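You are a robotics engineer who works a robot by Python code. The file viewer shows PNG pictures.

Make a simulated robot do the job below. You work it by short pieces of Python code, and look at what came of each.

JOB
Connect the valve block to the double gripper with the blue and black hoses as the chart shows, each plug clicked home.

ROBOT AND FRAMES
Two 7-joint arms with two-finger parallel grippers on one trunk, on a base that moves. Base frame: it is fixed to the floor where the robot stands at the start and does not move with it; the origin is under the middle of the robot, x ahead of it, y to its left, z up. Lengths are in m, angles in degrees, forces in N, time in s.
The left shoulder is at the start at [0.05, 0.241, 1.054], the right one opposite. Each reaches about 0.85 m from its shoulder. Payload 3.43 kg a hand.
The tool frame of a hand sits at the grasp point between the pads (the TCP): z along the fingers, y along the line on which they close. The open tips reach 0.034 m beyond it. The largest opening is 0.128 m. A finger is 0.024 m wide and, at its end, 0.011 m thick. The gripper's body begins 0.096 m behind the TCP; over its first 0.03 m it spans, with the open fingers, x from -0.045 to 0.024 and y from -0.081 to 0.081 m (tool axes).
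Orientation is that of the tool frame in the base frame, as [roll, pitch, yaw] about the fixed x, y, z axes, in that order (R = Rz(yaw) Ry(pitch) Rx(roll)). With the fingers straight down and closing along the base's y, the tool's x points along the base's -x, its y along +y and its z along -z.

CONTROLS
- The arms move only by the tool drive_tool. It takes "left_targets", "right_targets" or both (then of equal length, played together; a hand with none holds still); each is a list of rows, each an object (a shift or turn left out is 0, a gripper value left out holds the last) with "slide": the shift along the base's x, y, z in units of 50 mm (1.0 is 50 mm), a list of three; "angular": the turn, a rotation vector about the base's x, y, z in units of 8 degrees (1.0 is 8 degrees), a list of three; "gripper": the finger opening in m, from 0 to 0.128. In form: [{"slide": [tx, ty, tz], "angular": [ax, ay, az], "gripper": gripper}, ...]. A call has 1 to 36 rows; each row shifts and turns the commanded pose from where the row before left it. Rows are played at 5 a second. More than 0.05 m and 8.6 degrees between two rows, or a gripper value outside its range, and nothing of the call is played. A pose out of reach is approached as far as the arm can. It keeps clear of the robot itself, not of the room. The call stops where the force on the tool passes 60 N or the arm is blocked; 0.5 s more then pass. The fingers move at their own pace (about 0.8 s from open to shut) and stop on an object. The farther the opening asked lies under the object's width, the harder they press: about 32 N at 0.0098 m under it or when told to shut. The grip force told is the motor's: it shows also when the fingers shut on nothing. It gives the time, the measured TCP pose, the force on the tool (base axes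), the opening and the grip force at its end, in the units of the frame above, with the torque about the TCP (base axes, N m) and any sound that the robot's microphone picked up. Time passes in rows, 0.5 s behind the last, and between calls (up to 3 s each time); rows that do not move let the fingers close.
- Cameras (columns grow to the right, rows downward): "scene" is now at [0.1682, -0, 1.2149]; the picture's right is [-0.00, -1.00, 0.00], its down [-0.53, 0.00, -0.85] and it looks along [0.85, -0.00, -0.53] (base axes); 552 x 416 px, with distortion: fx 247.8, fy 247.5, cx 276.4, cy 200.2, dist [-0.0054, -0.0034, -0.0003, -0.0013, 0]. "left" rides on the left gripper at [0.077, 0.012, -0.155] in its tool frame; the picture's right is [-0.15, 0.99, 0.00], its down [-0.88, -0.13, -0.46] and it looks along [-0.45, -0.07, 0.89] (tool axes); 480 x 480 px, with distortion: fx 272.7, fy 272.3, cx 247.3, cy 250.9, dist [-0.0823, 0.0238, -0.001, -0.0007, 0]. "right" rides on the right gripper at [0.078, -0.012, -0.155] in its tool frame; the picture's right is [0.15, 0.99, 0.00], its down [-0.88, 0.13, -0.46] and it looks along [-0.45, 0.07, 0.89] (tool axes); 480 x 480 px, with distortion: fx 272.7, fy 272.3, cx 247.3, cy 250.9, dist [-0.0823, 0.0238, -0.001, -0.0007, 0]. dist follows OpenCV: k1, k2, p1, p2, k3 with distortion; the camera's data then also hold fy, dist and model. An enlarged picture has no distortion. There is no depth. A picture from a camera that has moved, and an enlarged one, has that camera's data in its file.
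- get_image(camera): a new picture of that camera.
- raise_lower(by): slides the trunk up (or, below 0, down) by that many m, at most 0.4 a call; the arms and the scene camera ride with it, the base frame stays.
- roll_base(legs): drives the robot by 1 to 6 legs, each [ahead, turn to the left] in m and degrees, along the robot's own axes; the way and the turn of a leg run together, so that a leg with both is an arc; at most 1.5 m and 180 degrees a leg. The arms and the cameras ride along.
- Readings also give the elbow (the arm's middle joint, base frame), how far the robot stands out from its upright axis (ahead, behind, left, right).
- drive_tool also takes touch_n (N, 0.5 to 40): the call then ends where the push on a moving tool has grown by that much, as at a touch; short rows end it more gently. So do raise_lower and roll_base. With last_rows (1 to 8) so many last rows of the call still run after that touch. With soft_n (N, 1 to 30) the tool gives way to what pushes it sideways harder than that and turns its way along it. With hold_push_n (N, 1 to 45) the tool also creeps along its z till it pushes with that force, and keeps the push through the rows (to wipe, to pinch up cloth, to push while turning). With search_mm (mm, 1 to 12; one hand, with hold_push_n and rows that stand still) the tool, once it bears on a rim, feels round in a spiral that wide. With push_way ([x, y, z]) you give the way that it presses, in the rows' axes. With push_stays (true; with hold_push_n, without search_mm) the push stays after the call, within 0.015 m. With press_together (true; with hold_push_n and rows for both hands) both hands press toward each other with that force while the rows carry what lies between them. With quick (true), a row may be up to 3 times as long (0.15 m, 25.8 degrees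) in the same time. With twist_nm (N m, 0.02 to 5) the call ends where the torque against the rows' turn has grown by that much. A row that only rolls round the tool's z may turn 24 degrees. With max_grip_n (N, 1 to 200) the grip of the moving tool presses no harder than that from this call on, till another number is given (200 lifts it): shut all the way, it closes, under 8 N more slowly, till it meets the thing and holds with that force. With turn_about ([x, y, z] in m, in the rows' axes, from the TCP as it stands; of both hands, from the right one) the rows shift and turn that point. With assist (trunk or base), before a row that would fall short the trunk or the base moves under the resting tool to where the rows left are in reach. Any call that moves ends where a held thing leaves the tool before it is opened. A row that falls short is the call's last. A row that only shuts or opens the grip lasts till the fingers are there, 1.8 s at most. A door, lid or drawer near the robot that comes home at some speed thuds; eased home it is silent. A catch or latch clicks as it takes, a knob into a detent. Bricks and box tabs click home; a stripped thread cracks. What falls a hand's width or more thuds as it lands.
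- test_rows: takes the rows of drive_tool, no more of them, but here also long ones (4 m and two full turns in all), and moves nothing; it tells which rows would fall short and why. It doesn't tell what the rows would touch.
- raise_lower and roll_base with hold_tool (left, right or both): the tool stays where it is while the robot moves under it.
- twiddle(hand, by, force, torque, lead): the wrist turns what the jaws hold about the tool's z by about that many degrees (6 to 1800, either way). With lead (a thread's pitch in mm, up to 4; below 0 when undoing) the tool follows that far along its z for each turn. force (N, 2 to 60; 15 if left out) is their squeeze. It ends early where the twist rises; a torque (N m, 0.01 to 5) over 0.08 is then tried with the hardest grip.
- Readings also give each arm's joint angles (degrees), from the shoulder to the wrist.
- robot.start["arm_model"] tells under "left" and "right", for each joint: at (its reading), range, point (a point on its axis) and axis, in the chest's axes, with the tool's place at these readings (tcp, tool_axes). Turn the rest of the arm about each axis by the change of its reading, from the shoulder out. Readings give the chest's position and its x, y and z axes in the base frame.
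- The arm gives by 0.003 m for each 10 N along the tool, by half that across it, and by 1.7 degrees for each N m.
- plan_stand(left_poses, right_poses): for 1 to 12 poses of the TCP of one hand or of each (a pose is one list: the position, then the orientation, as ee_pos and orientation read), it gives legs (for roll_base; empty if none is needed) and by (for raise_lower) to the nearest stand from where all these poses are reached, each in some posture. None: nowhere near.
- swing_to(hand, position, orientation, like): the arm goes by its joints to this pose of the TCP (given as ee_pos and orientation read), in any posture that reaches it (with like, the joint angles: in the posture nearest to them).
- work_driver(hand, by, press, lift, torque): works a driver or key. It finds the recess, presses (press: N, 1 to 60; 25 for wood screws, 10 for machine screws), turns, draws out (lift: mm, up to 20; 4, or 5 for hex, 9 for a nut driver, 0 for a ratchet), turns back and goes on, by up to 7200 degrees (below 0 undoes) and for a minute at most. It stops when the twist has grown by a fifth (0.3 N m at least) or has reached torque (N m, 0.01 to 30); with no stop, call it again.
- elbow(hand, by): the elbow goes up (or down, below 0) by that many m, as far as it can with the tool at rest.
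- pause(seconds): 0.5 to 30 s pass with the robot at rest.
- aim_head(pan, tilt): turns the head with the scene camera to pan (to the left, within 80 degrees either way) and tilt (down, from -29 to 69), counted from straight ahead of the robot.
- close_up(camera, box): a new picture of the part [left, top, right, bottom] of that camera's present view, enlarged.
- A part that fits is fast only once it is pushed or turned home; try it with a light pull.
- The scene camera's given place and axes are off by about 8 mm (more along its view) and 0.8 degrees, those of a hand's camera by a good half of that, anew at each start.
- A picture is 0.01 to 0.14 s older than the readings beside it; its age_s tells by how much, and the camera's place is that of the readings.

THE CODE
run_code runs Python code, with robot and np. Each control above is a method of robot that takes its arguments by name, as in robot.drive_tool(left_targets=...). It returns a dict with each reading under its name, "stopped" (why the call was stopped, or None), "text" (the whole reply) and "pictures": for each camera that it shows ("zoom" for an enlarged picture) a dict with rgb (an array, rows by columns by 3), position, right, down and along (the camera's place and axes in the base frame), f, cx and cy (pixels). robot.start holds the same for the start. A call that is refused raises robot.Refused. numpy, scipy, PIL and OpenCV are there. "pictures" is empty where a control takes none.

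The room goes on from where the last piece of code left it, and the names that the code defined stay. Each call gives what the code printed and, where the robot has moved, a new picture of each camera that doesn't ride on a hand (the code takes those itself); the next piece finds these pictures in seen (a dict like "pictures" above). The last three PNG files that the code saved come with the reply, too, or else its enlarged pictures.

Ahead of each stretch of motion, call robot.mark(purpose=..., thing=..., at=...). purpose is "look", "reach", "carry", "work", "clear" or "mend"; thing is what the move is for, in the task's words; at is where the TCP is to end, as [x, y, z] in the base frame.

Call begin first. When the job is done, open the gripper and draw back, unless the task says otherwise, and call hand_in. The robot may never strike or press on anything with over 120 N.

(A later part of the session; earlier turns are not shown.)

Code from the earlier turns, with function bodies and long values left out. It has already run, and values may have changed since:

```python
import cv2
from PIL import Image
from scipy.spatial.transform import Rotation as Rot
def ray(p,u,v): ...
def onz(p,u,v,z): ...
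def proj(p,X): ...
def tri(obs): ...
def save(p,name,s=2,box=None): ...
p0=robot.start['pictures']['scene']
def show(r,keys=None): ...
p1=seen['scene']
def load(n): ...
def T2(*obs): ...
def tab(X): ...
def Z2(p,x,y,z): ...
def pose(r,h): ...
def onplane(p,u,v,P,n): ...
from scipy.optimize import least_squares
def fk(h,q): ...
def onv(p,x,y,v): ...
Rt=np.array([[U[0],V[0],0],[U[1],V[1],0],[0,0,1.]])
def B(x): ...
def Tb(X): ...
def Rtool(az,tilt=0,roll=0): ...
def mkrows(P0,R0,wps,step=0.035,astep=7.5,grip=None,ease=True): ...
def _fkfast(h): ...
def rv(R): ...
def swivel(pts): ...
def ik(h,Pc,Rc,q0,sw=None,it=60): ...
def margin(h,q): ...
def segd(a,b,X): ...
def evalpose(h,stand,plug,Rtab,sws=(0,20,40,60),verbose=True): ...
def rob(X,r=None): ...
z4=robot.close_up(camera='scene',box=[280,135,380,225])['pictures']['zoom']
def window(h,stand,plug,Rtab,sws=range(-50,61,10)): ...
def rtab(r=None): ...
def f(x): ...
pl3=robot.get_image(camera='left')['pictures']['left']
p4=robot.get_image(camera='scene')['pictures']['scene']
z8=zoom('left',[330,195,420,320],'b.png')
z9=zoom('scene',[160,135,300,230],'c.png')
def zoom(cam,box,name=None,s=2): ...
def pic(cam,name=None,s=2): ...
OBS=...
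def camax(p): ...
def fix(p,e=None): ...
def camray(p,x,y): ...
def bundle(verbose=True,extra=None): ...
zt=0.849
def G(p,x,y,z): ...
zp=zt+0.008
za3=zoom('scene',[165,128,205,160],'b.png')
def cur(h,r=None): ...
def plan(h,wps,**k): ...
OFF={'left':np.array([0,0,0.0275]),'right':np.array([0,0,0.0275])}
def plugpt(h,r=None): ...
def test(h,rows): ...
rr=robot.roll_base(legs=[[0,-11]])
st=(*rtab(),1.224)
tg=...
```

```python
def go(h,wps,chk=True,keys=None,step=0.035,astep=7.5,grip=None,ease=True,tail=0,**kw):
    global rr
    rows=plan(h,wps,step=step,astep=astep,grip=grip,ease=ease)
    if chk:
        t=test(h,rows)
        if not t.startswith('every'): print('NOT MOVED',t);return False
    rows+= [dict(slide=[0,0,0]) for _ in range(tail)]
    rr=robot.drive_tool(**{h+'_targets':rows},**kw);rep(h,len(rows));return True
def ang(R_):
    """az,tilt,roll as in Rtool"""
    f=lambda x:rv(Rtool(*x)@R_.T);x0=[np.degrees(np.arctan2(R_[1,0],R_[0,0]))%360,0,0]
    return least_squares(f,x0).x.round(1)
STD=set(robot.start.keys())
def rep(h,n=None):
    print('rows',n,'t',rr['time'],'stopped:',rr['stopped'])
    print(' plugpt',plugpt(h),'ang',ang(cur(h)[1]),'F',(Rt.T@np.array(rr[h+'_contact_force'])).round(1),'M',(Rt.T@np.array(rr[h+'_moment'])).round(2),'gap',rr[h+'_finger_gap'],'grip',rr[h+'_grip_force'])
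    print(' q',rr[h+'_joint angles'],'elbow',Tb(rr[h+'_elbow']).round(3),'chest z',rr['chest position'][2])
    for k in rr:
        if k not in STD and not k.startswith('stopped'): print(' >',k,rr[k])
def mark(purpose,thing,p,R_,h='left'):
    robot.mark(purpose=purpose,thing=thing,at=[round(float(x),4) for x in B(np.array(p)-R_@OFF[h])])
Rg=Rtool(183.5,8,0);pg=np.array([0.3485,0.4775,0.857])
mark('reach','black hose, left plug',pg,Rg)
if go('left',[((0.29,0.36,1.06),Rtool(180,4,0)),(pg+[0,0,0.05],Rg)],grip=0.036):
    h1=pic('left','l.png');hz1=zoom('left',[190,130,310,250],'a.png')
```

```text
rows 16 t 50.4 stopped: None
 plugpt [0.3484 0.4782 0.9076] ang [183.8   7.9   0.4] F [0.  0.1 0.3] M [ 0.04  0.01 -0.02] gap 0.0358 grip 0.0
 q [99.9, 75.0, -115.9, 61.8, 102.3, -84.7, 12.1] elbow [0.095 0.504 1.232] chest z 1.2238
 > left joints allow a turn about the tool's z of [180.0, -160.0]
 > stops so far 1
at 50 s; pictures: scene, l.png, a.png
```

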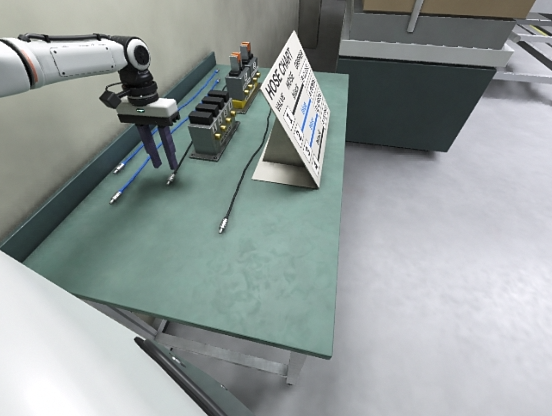

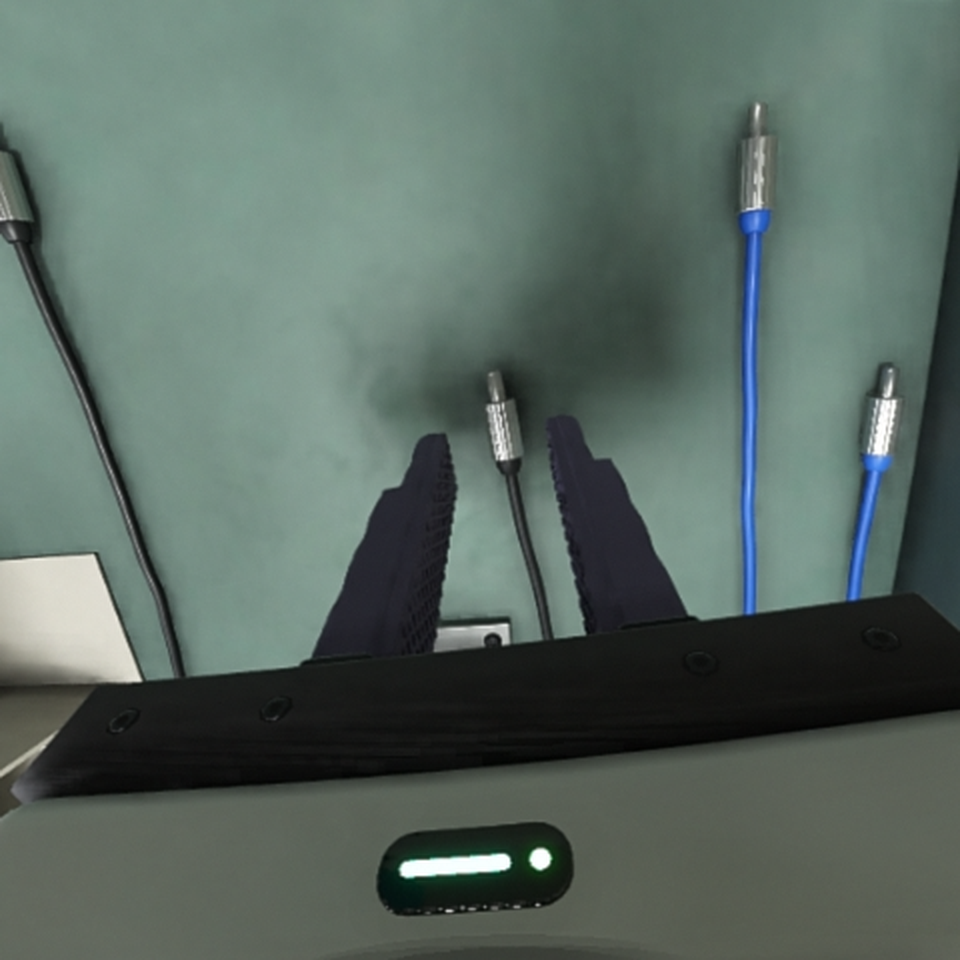

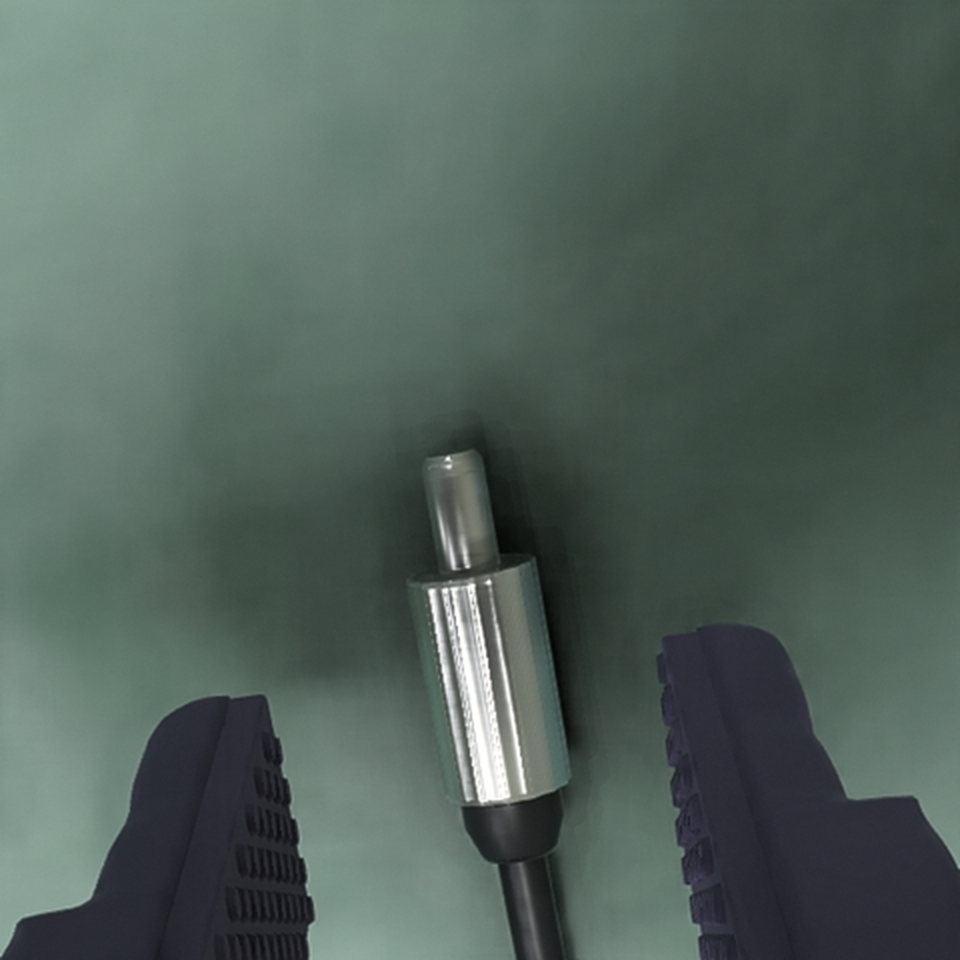

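```python
hz2=zoom('left',[400,160,480,250],'a.png');hz3=zoom('left',[335,40,425,130],'b.png')
sz1=zoom('scene',[125,135,205,195],'c.png')
def tool(p,h,x,y,zt_,r=None):
    """pixel -> tool frame point on the plane z_tool = zt_"""
    P,Rm=pose(r or rr,h);return Rm.T@(onplane(fix(p),x/2-.25,y/2-.25,P+Rm[:,2]*zt_,Rm[:,2])-P)
print('tips',tool(hz1,'left',265,695,0.034),tool(hz1,'left',664,636,0.034))
print('tip',G(hz1,452,455,zp),'front',G(hz1,472,568,zp),'rear',G(hz1,508,787,zp),'w',G(hz1,408,577,zp),G(hz1,536,558,zp),G(hz1,447,797,zp),G(hz1,571,779,zp))
```

```text
tips [ 0.0123 -0.0185  0.034 ] [0.0123 0.0193 0.034 ]
tip [0.3204 0.4764 0.857 ] front [0.3331 0.4776 0.857 ] rear [0.359  0.4796 0.857 ] w [0.3336 0.4702 0.857 ] [0.3326 0.4849 0.857 ] [0.3597 0.4724 0.857 ] [0.3586 0.4871 0.857 ]
at 50 s; pictures: a.png, b.png, c.png
```

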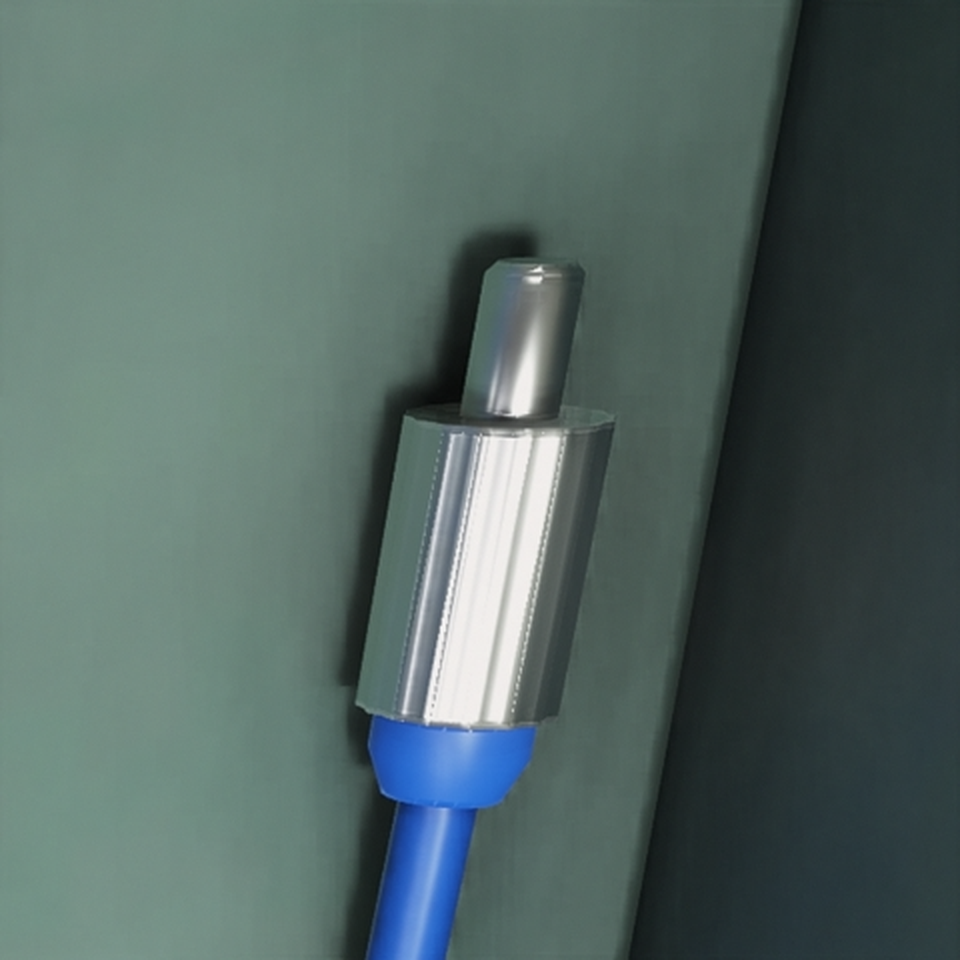

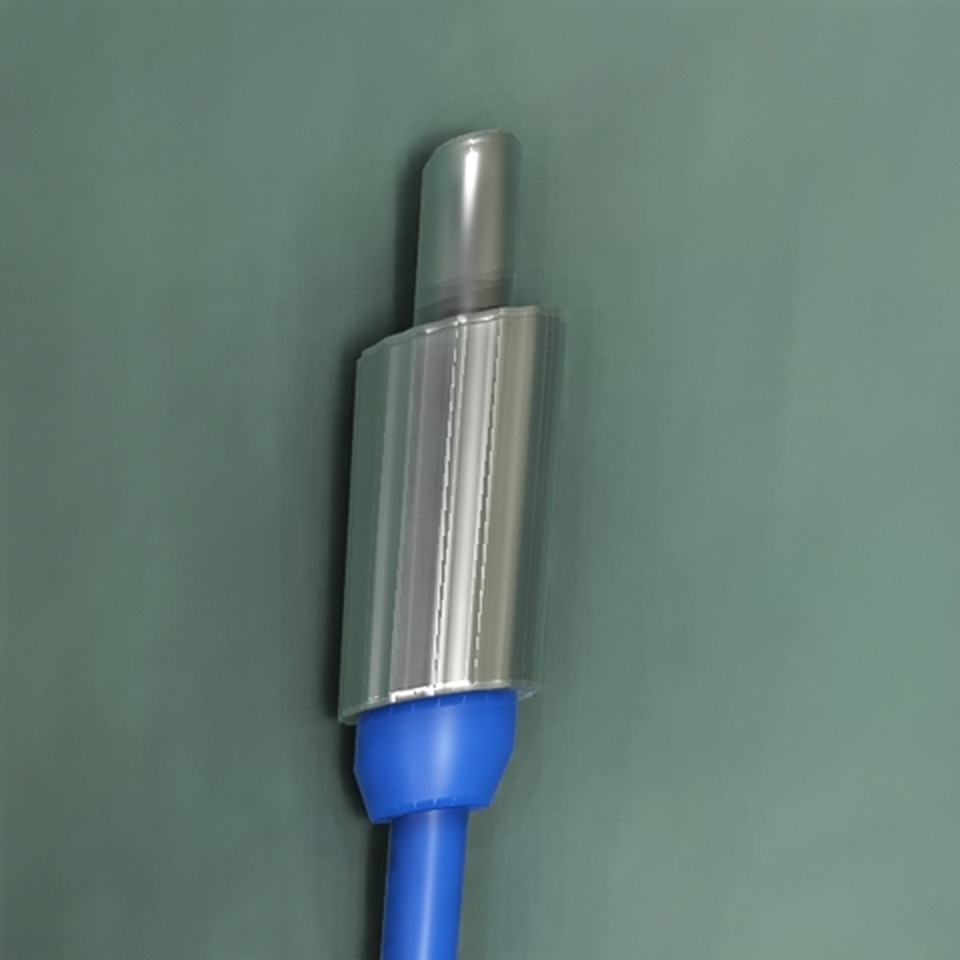

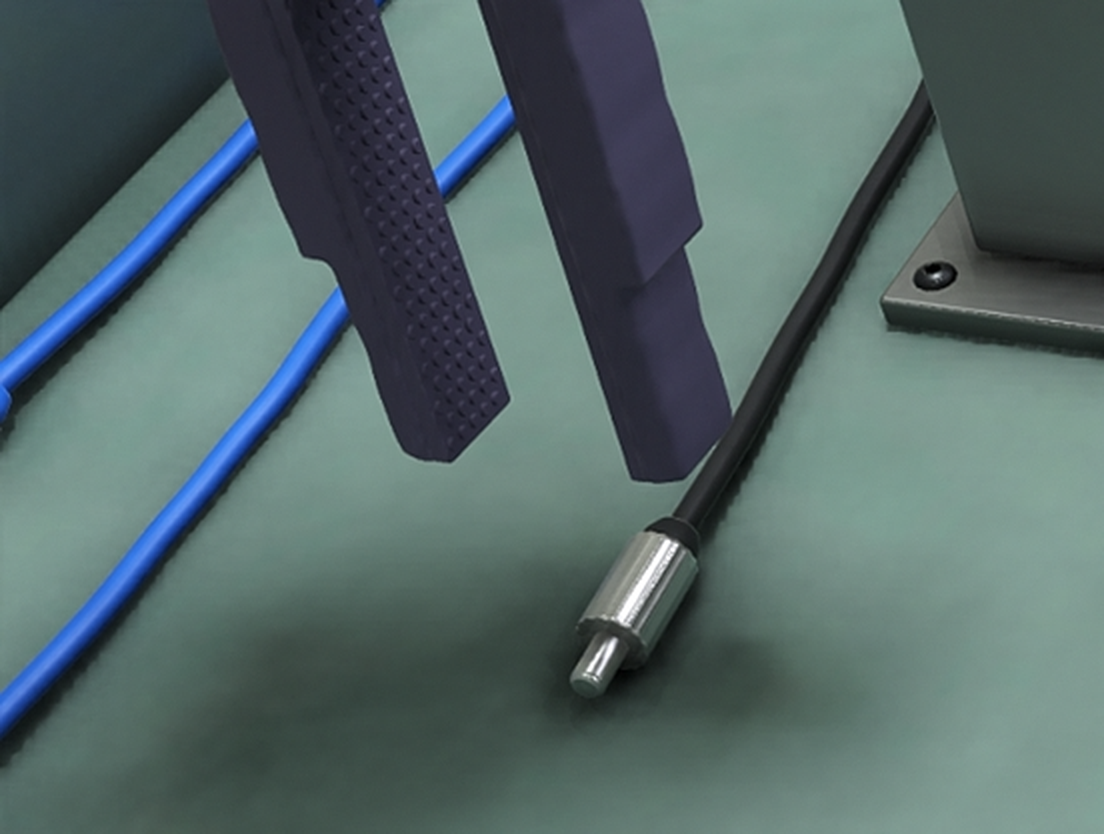

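```python
KNOWN={}
P,Rm=pose(rr,'left')
KNOWN['f1a']=P+Rm@[0.012,-0.0189,0.034];KNOWN['f1b']=P+Rm@[0.012,0.0189,0.034]
OBS['f1a']=[(hz1,265,695),(sz1,632,479)];OBS['f1b']=[(hz1,664,636),(sz1,453,462)]
OBS['tipBlkR']+=[(hz1,452,455),(sz1,587,684)];OBS['boltR']+=[(sz1,935,273),(h1,492,640)]
OBS['tipBlueF']+=[(hz2,536,264),(za3,347,640)];OBS['tipBlueN']+=[(hz3,474,139)];OBS['chartRL']+=[(h1,97,552)]
def ex(E,X): return np.concatenate([(X[k]-v)/0.0007 for k,v in KNOWN.items()])
PT=bundle(['tipBlkR','tipBlueF','tipBlueN','p1','p2','p3','p4','corner','chartRL','f1a','f1b','boltR'],ex)
zp=0.8565
print('front',G(hz1,472,568,zp),'rear',G(hz1,508,787,zp))
print('blueF',G(hz2,510,420,zp),G(hz2,455,712,zp),'splash',G(hz2,710,500,zp-.0075),G(hz2,630,955,zp-.0075))
print('blueN',G(hz3,460,330,zp),G(hz3,440,705,zp))
```

```text
scene [-0.37 -0.42  0.36] [-1.   0.4 25.5] sd [0.07 0.08 0.04] [1.1 1.1 0.7]
left [-0.08 -0.18  0.17] [-1.7  1.5 -3.7] sd [0.1  0.08 0.09] [0.7 0.8 1. ]
right [ 0.09 -0.34  0.02] [-4.9 -1.2 -0. ] sd [0.29 0.35 0.35] [2.8 2.4 5. ]
boltR [0.4569 0.463  0.8597] sd [1.3 0.6 1.3] res [0.3 0.3 0.4 0.3 0.2 0.4 0.6]
p1 [0.4924 0.3736 0.9128] sd [2.3 0.7 1.8] res [0.1 0.5 0.1 0.3]
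p2 [0.5389 0.3739 0.9129] sd [4.2 0.9 2.4] res [0.2 0.2 0.1]
p3 [0.5857 0.3742 0.9125] sd [5.5 1.3 2.7] res [0.1 0.2]
p4 [0.6303 0.3739 0.913 ] sd [6.  1.5 2.8] res [0.3 0.4]
tipBlkR [0.3208 0.476  0.8577] sd [0.7 0.5 1.1] res [0.2 0.5 0.3 1.6 0.1 0.6]
chartRL [0.3958 0.255  0.8521] sd [1.  0.7 1.2] res [0.3 0.3 0.6 0.5]
tipBlueN [0.2253 0.5877 0.8586] sd [0.7 0.9 1.5] res [0.3 1.6 0.2]
tipBlueF [0.332  0.6533 0.8576] sd [1.2 0.9 1.5] res [0.9 2.4 0.4 0.6]
corner [0.0032 0.0005 0.8493] sd [0.9 0.9 1.7] res [0.8 0.3 0.5 1.7 0.9 0.8]
f1a [0.3369 0.4582 0.9029] sd [0.5 0.5 0.6] res [0.2 0.4]
f1b [0.3345 0.4961 0.9025] sd [0.5 0.5 0.6] res [0.1 0.3]
front [0.3337 0.477  0.8565] rear [0.3597 0.4791 0.8565]
blueF [0.3451 0.6542 0.8565] [0.3712 0.6535 0.8565] splash [0.3553 0.6781 0.849 ] [0.3989 0.6784 0.849 ]
blueN [0.2374 0.5886 0.8565] [0.2641 0.5891 0.8565]
at 50 s; pictures: none, as the robot has not moved
```

```python
zt=0.850;zp=0.8575
Rg=Rtool(184.5,8,0);pg=np.array([0.3495,0.4778,0.8585])
go('left',[(pg+[0,0,0.007],Rg)],step=0.02,grip=0.03)
go('left',[(pg+[0,0,-0.004],Rg)],step=0.0015,ease=False,touch_n=3)
h2=zoom('left',[190,160,310,280],'a.png')
```

```text
rows 4 t 51.5 stopped: None
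 plugpt [0.3514 0.4774 0.8649] ang [184.1   8.2  -0.2] F [-0.2 -0.   0.2] M [ 0.02 -0.03  0.01] gap 0.0305 grip 0.0
 q [93.1, 72.0, -117.5, 58.3, 105.8, -77.8, 11.0] elbow [0.104 0.496 1.221] chest z 1.2275
 > left joints allow a turn about the tool's z of [180.0, -160.0]
 > stops so far 1
rows 8 t 53.3 stopped: stopped in row 6 (left hand): the force on the tool changed by as much as was asked; the commanded pose now lies on the row's line, as far along as the tool got
 plugpt [0.3499 0.4775 0.8579] ang [184.7   8.1  -0.2] F [ 0.1 -0.2  0.4] M [-0.   -0.01 -0.02] gap 0.0305 grip 0.0
 q [92.1, 72.0, -117.4, 58.2, 106.1, -76.9, 11.4] elbow [0.105 0.497 1.222] chest z 1.2275
 > left joints allow a turn about the tool's z of [180.0, -160.0]
 > stops so far 1
at 53 s; pictures: scene, a.png
```

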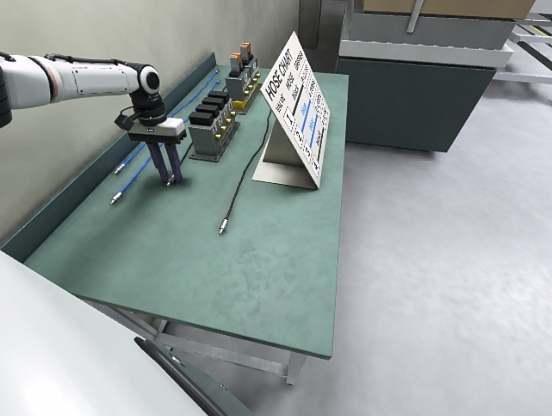

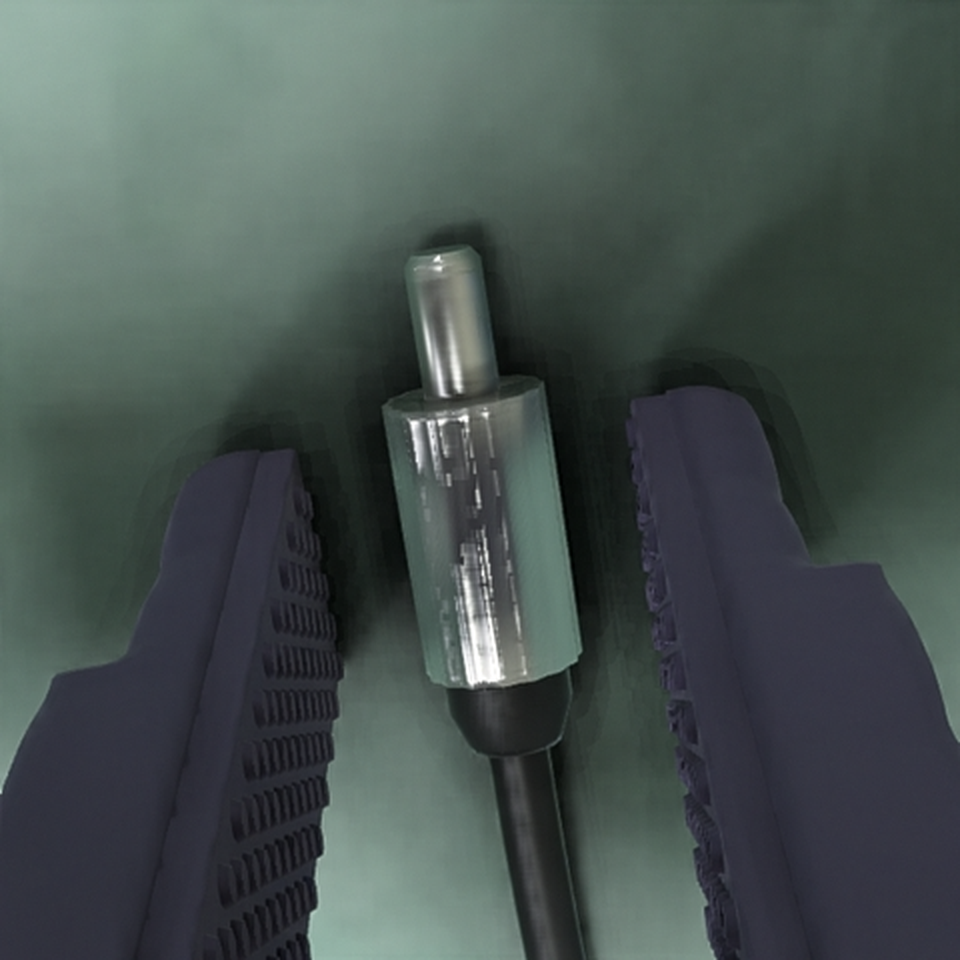

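```python
def grip(h,g,dz=0.0,n=1,**kw):
    global rr
    rr=robot.drive_tool(**{h+'_targets':[dict(slide=[0,0,dz/0.05],gripper=g)]+[dict(slide=[0,0,0])]*n},**kw);rep(h)
print('pre-grasp front',tool(h2,'left',462,392,0.0279),'tip',tool(h2,'left',441,254,0.0297))
OBS['tipBlkR'].append((h2,441,254))
grip('left',0.0,dz=0.0004,n=4)
h3=zoom('left',[190,160,310,280],'a.png');rgrasp=rr
mark('carry','black hose, left plug',(0.631,0.33,0.913),Rtool(90,8,-38))
go('left',[((0.355,0.478,0.89),Rtool(184,8,0)),((0.42,0.465,1.005),Rtool(160,0,-6))],step=0.03)
h4=zoom('left',[190,160,310,280],'b.png');s=zoom('scene',[150,20,330,200],'c.png')
```

```text
pre-grasp front [ 0.0177 -0.0004  0.0279] tip [ 0.03   -0.0005  0.0297]
rows None t 54.8 stopped: None
 plugpt [0.349  0.4768 0.8594] ang [184.7   8.1  -0.2] F [ 0.5  0.4 -0.1] M [-0.01  0.03  0.01] gap 0.0135 grip 31.9
 q [92.2, 72.2, -117.4, 58.7, 106.0, -76.9, 11.6] elbow [0.105 0.497 1.223] chest z 1.2275
 > left_mean force [0.22, -0.32, 0.06]
 > right_mean force [-0.23, 0.17, 0.02]
 > left joints allow a turn about the tool's z of [180.0, -160.0]
 > stops so far 1
rows 7 t 56.8 stopped: None
 plugpt [0.4193 0.4661 1.0047] ang [159.8  -0.3  -6.1] F [ 0.5 -0.5 -0.8] M [0.03 0.04 0.02] gap 0.0135 grip 32.0
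 q [107.9, 69.3, -110.0, 59.3, 91.0, -89.3, -7.6] elbow [0.113 0.487 1.266] chest z 1.2315
 > left joints allow a turn about the tool's z of [160.0, -180.0]
 > stops so far 1
at 57 s; pictures: scene, a.png, b.png, c.png
```

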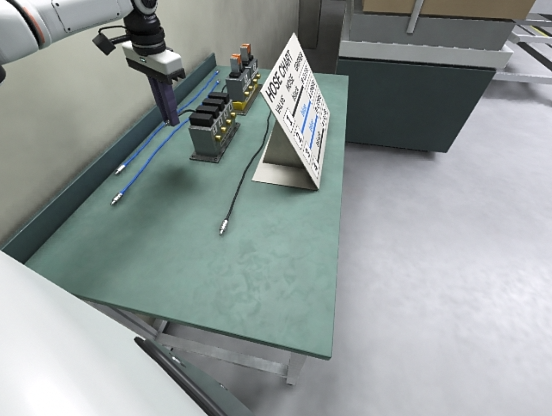

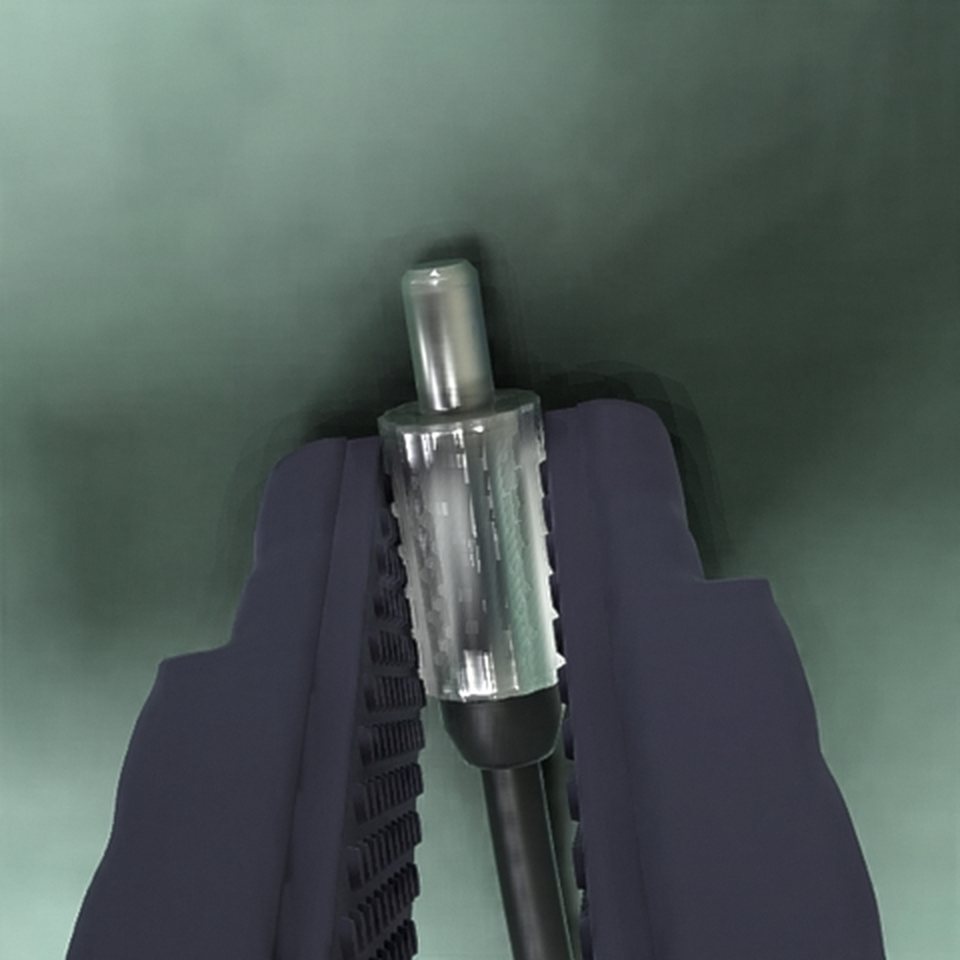

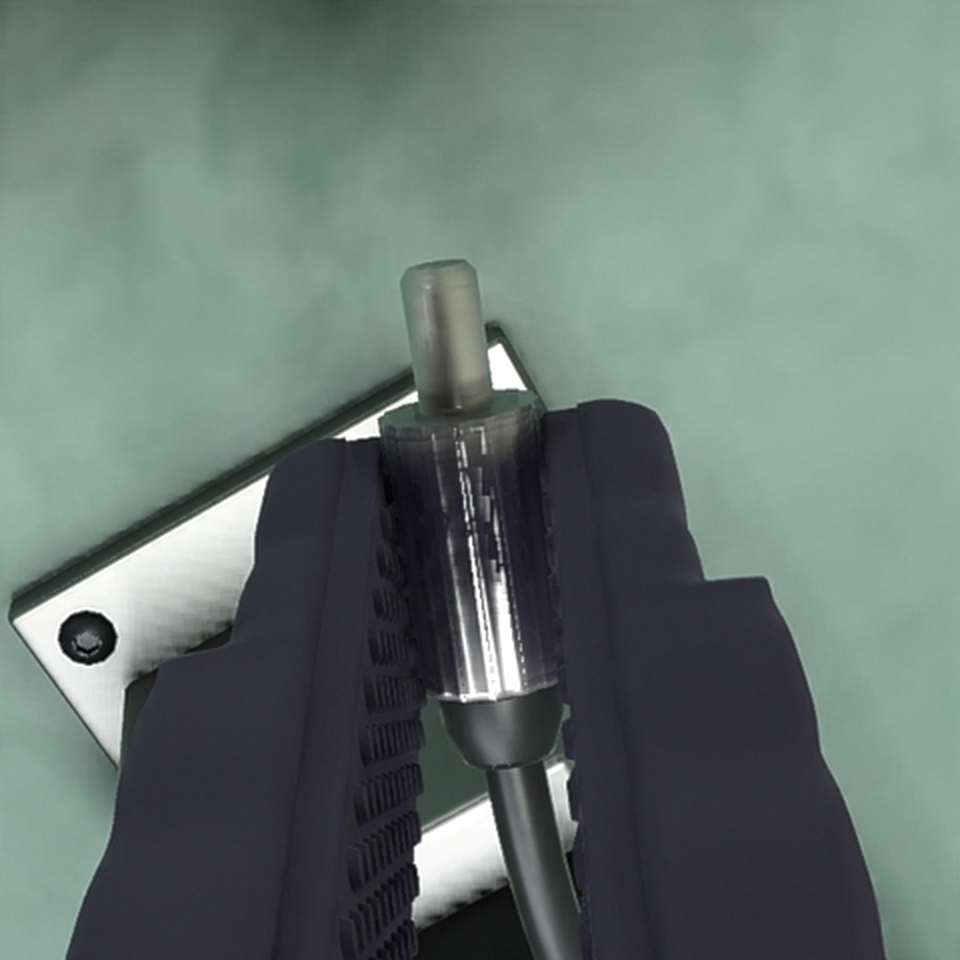

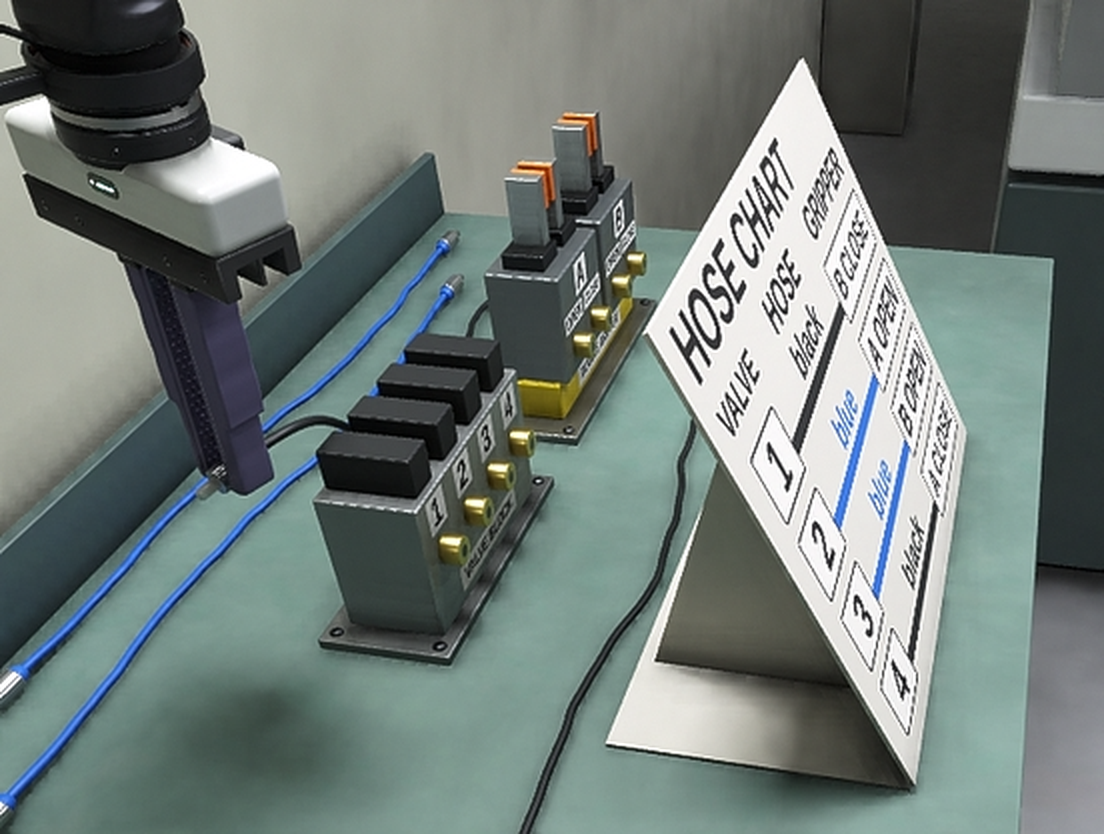

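```python
def boxpts(x,y,z,d=0.012):
    g=[np.linspace(a,b,max(2,int(np.ceil((b-a)/d))+1)) for a,b in (x,y,z)]
    P=np.array(np.meshgrid(*g,indexing='ij')).reshape(3,-1).T
    m=np.zeros(len(P),bool)
    for k,(a,b) in enumerate((x,y,z)): m|=np.isclose(P[:,k],a)|np.isclose(P[:,k],b)
    return P[m]
def handpts(gap):
    g=gap/2;F=[]
    for s in (1,-1):
        for (y0,y1,z0,z1) in ((g,g+.011,0,.034),(g,g+.018,-.096,0)):
            F.append(boxpts((-.012,.012),tuple(sorted((s*y0,s*y1))),(z0,z1),0.008))
    a=np.linspace(0,2*np.pi,20)
    W=np.array([[.042*np.cos(t),.042*np.sin(t),z] for t in a for z in np.linspace(-.28,-.157,10)])
    return dict(finger=np.vstack(F),body=boxpts((-.045,.027),(-.072,.072),(-.157,-.10)),wrist=W,cam=boxpts((.05,.12),(-.036,.036),(-.22,-.155)))
BOX=dict(valve=([.467,.3877,.85],[.657,.456,.956]),sol=([.474,.392,.85],[.65,.452,.98]),grip=([.755,.388,.85],[.985,.458,.977]),jaws=([.77,.40,.85],[.965,.445,1.042]),
 wall=([-1,.70,0],[2,1,2]),splash=([0,.677,.8],[1.2,.7,.911]))
for n_,u_ in zip(range(8),(.4925,.539,.585,.631,.79,.84,.907,.957)): BOX['boss%d'%n_]=([u_-.011,.3737,.902],[u_+.011,.39,.924])
CH=np.array([[u,0.063+(0.215-0.063)*s,0.852+(1.115-0.852)*s] for u in np.linspace(0.395,0.818,54) for s in np.linspace(0.2,1,24)]+
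 [[u,0.245+(0.18-0.245)*s,0.852+(1.04-0.852)*s] for u in np.linspace(0.48,0.735,30) for s in np.linspace(0,1,20)])
from scipy.spatial import cKDTree
CHT=cKDTree(CH)
def clear(h,wps,gap=0.015,lim=0.03):
    rows=plan(h,wps,step=0.012,astep=3,ease=False);P,Rm=pose(rr,h);HP=handpts(gap);best={}
    for i,row in enumerate(rows):
        P=P+0.05*np.array(row['slide']);Rm=Rot.from_rotvec(np.radians(8*np.array(row['angular']))).as_matrix()@Rm
        Pt,R_=Tb(P),Rt.T@Rm
        for k,X in HP.items():
            W=Pt+X@R_.T;ds={'chart':CHT.query(W)[0].min()}
            for n,(lo,hi) in BOX.items():
                q=np.maximum(np.array(lo)-W,W-np.array(hi));ds[n]=(np.linalg.norm(np.maximum(q,0),axis=1)+np.minimum(q.max(1),0)).min()
            for n,d in ds.items():
                if d<best.get((k,n),(9,))[0]:best[(k,n)]=(round(float(d),3),round((i+1)/len(rows),2))
    print('clear',{k:v for k,v in best.items() if v[0]<lim})
def Lean(lam,az,tilt=8): return Rot.from_euler('y',-lam,degrees=True).as_matrix()@Rtool(az,tilt,0)
print(ang(Lean(38,90)))
def inhand(p,h,r,tipxy,rearxy,z=0.8575):
    P,Rm=pose(r,h);a=onz(fix(p),tipxy[0]/2-.25,tipxy[1]/2-.25,z);b=onz(fix(p),rearxy[0]/2-.25,rearxy[1]/2-.25,z)
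    a,b=Rm.T@(a-P),Rm.T@(b-P);return a,(a-b)/np.linalg.norm(a-b),np.linalg.norm(a-b)
TIP,AX,Ln=inhand(h3,'left',rgrasp,(437,268),(495,679));print(TIP,AX,Ln,np.degrees(np.arcsin(AX[1:])))
OBS['boltF'].append((h4,88,640))
wps=[((0.57,0.47,1.015),Lean(28,160)),((0.62,0.41,1.01),Lean(38,142)),((0.628,0.335,0.975),Lean(39,105))]
clear('left',wps+[((0.631,0.335,0.915),Lean(39,90)),((0.631,0.358,0.914),Lean(39,90))]);print(test('left',plan('left',wps+[((0.631,0.335,0.915),Lean(39,90)),((0.631,0.362,0.914),Lean(39,90))])))
```

```text
[ 90.   8. -38.]
[0.0287 0.001  0.0335] [0.99   0.0094 0.1409] 0.038911692318452026 [0.5406 8.1016]
clear {('finger', 'valve'): (0.017, 1.0), ('finger', 'sol'): (0.005, 0.56), ('finger', 'boss2'): (0.008, 1.0), ('finger', 'boss3'): (0.003, 1.0), ('body', 'valve'): (0.025, 1.0), ('body', 'sol'): (0.025, 1.0)}
left hand would fall short: row 5 (row 5: the arm is stretched; short by 0.023 m and 3.0 degrees; another posture of the arm reaches the last pose; with assist the robot looks for a place from which the rows are in reach)
at 57 s; pictures: scene
```

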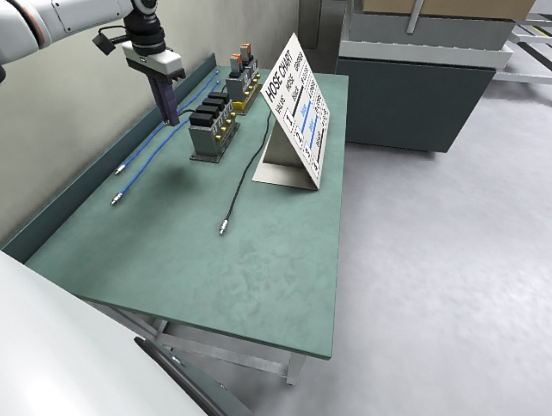

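```python
wps=[((0.565,0.465,1.02),Lean(36,160)),((0.615,0.40,1.02),Lean(44,140)),((0.628,0.335,0.985),Lean(41,110)),((0.631,0.328,0.95),Lean(39,95))]
clear('left',wps)
if go('left',wps,step=0.03,astep=7):
    h5=pic('left','l.png');hz5=zoom('left',[120,60,360,300],'a.png');s=zoom('scene',[170,20,330,180],'c.png');r5=rr
```

```text
clear {('finger', 'sol'): (0.017, 0.62)}
rows 16 t 60.4 stopped: None
 plugpt [0.6321 0.3282 0.9502] ang [ 96.8   3.7 -38.7] F [ 0.  -0.4 -0.3] M [ 0.02 -0.01  0.01] gap 0.0135 grip 31.6
 q [89.1, 42.6, -109.7, 37.4, 80.0, -45.3, -51.9] elbow [0.185 0.36  1.214] chest z 1.225
 > left joints allow a turn about the tool's z of [120.0, -220.0]
 > stops so far 1
at 60 s; pictures: scene, l.png, a.png, c.png
```

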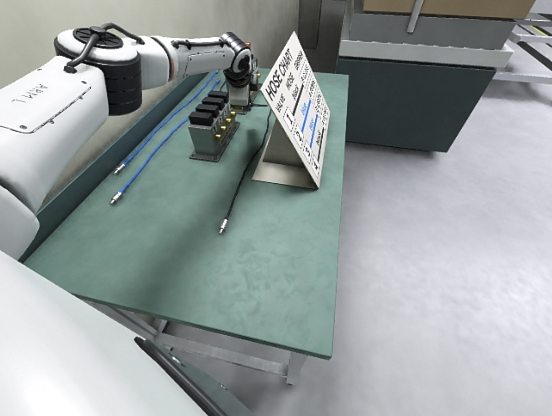

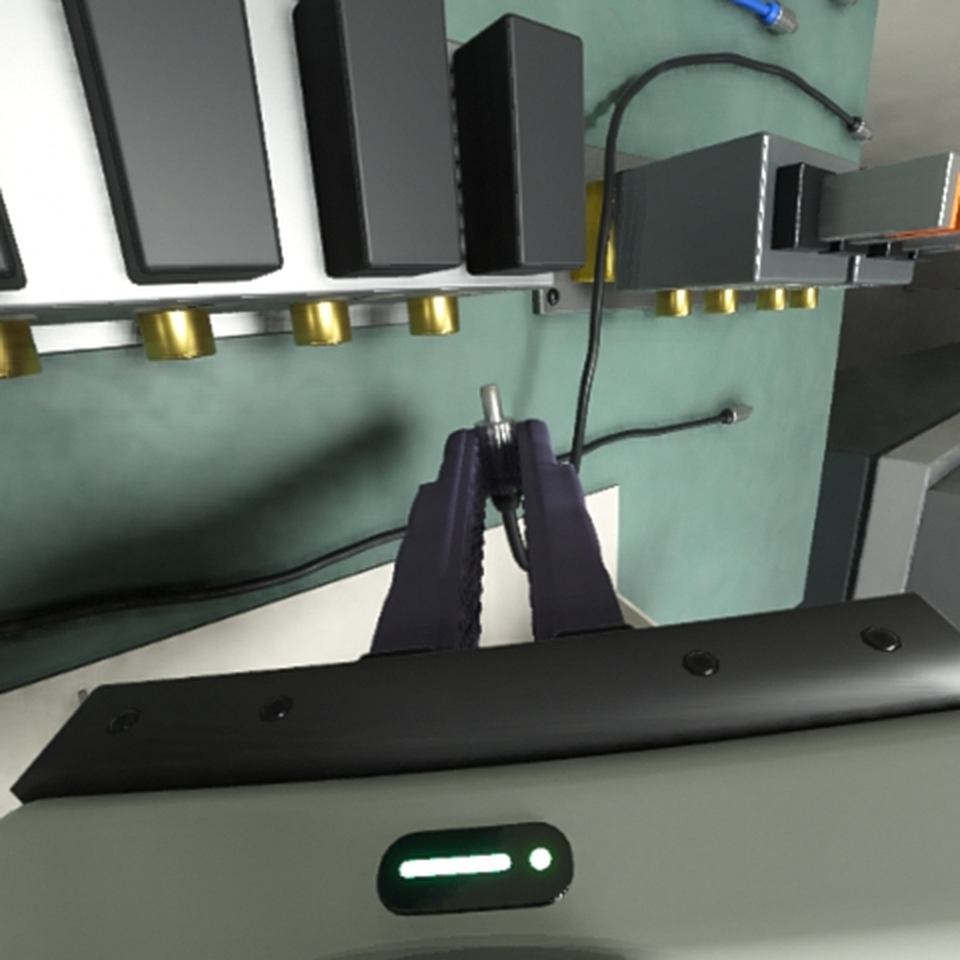

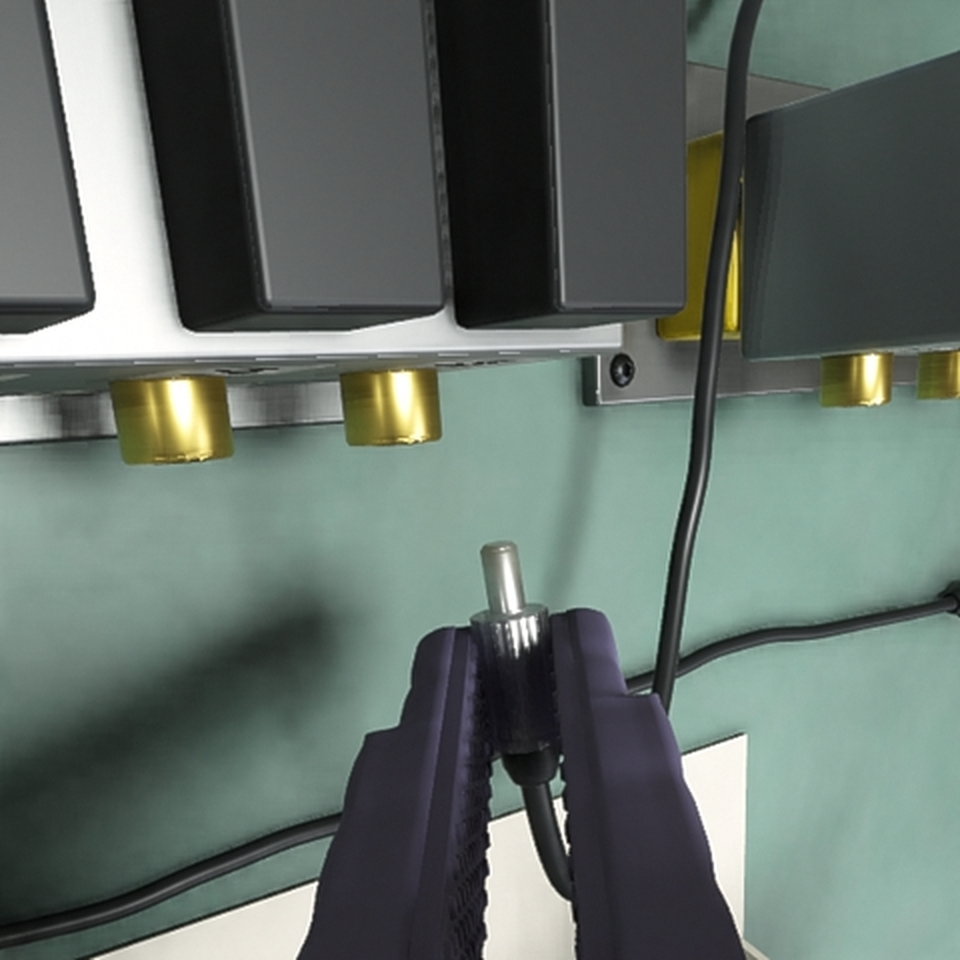

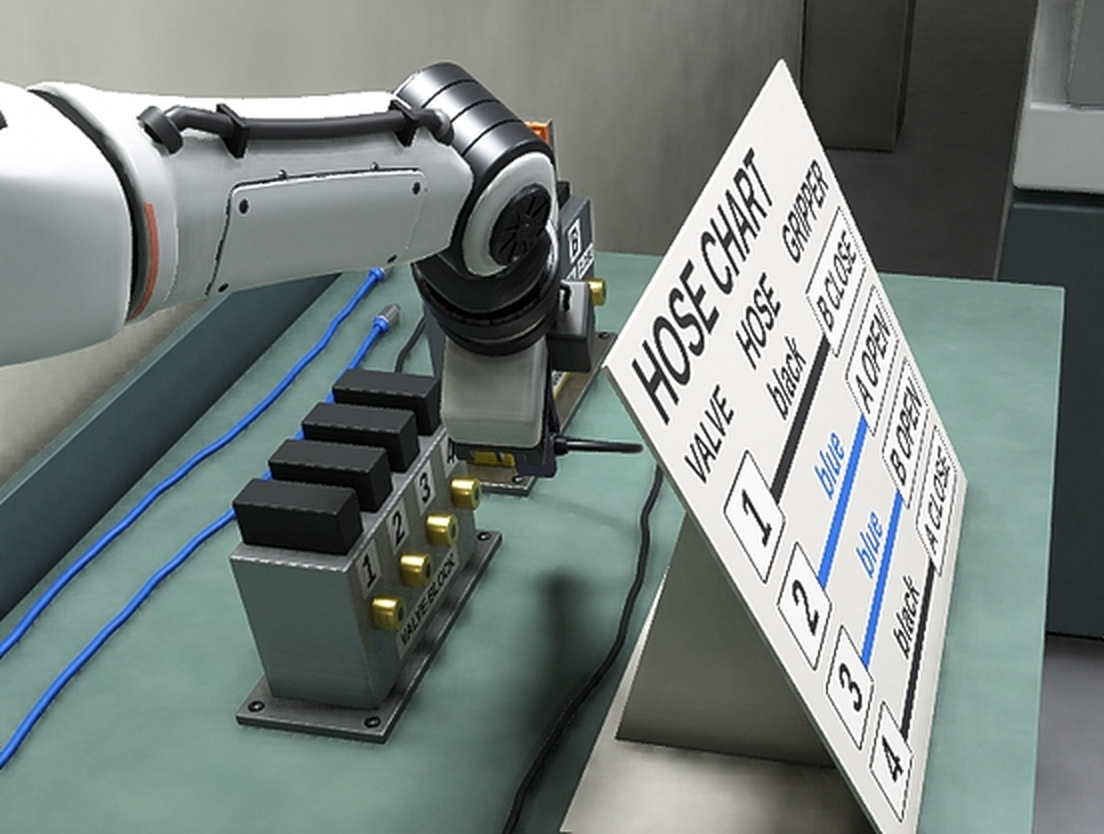

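```python
s5=s
hz6=zoom('left',[60,110,260,230],'a.png');sz6=zoom('scene',[205,100,255,150],'b.png');hz7=zoom('left',[310,125,430,175],'c.png')
def overlay(p,pts,name,s=2):
    im=np.array(Image.fromarray(np.asarray(p['rgb']).astype(np.uint8)).resize((p['rgb'].shape[1]*s,p['rgb'].shape[0]*s),Image.LANCZOS))
    for x,y in (proj(fix(p),np.array(pts))+.5)*s-.5:
        if abs(x)<5000 and abs(y)<5000: cv2.drawMarker(im,(int(round(x)),int(round(y))),(255,0,0),cv2.MARKER_CROSS,9,1)
    Image.fromarray(im).save(name)
P,Rm=pose(rr,'left')
overlay(hz6,[PT[k] for k in('p1','p2','p3','p4')]+[P+Rm@TIP],'a.png');overlay(sz6,[PT[k] for k in('p1','p2','p3','p4','boltFR')],'b.png')
```

```text
at 60 s; pictures: c.png, a.png, b.png
```

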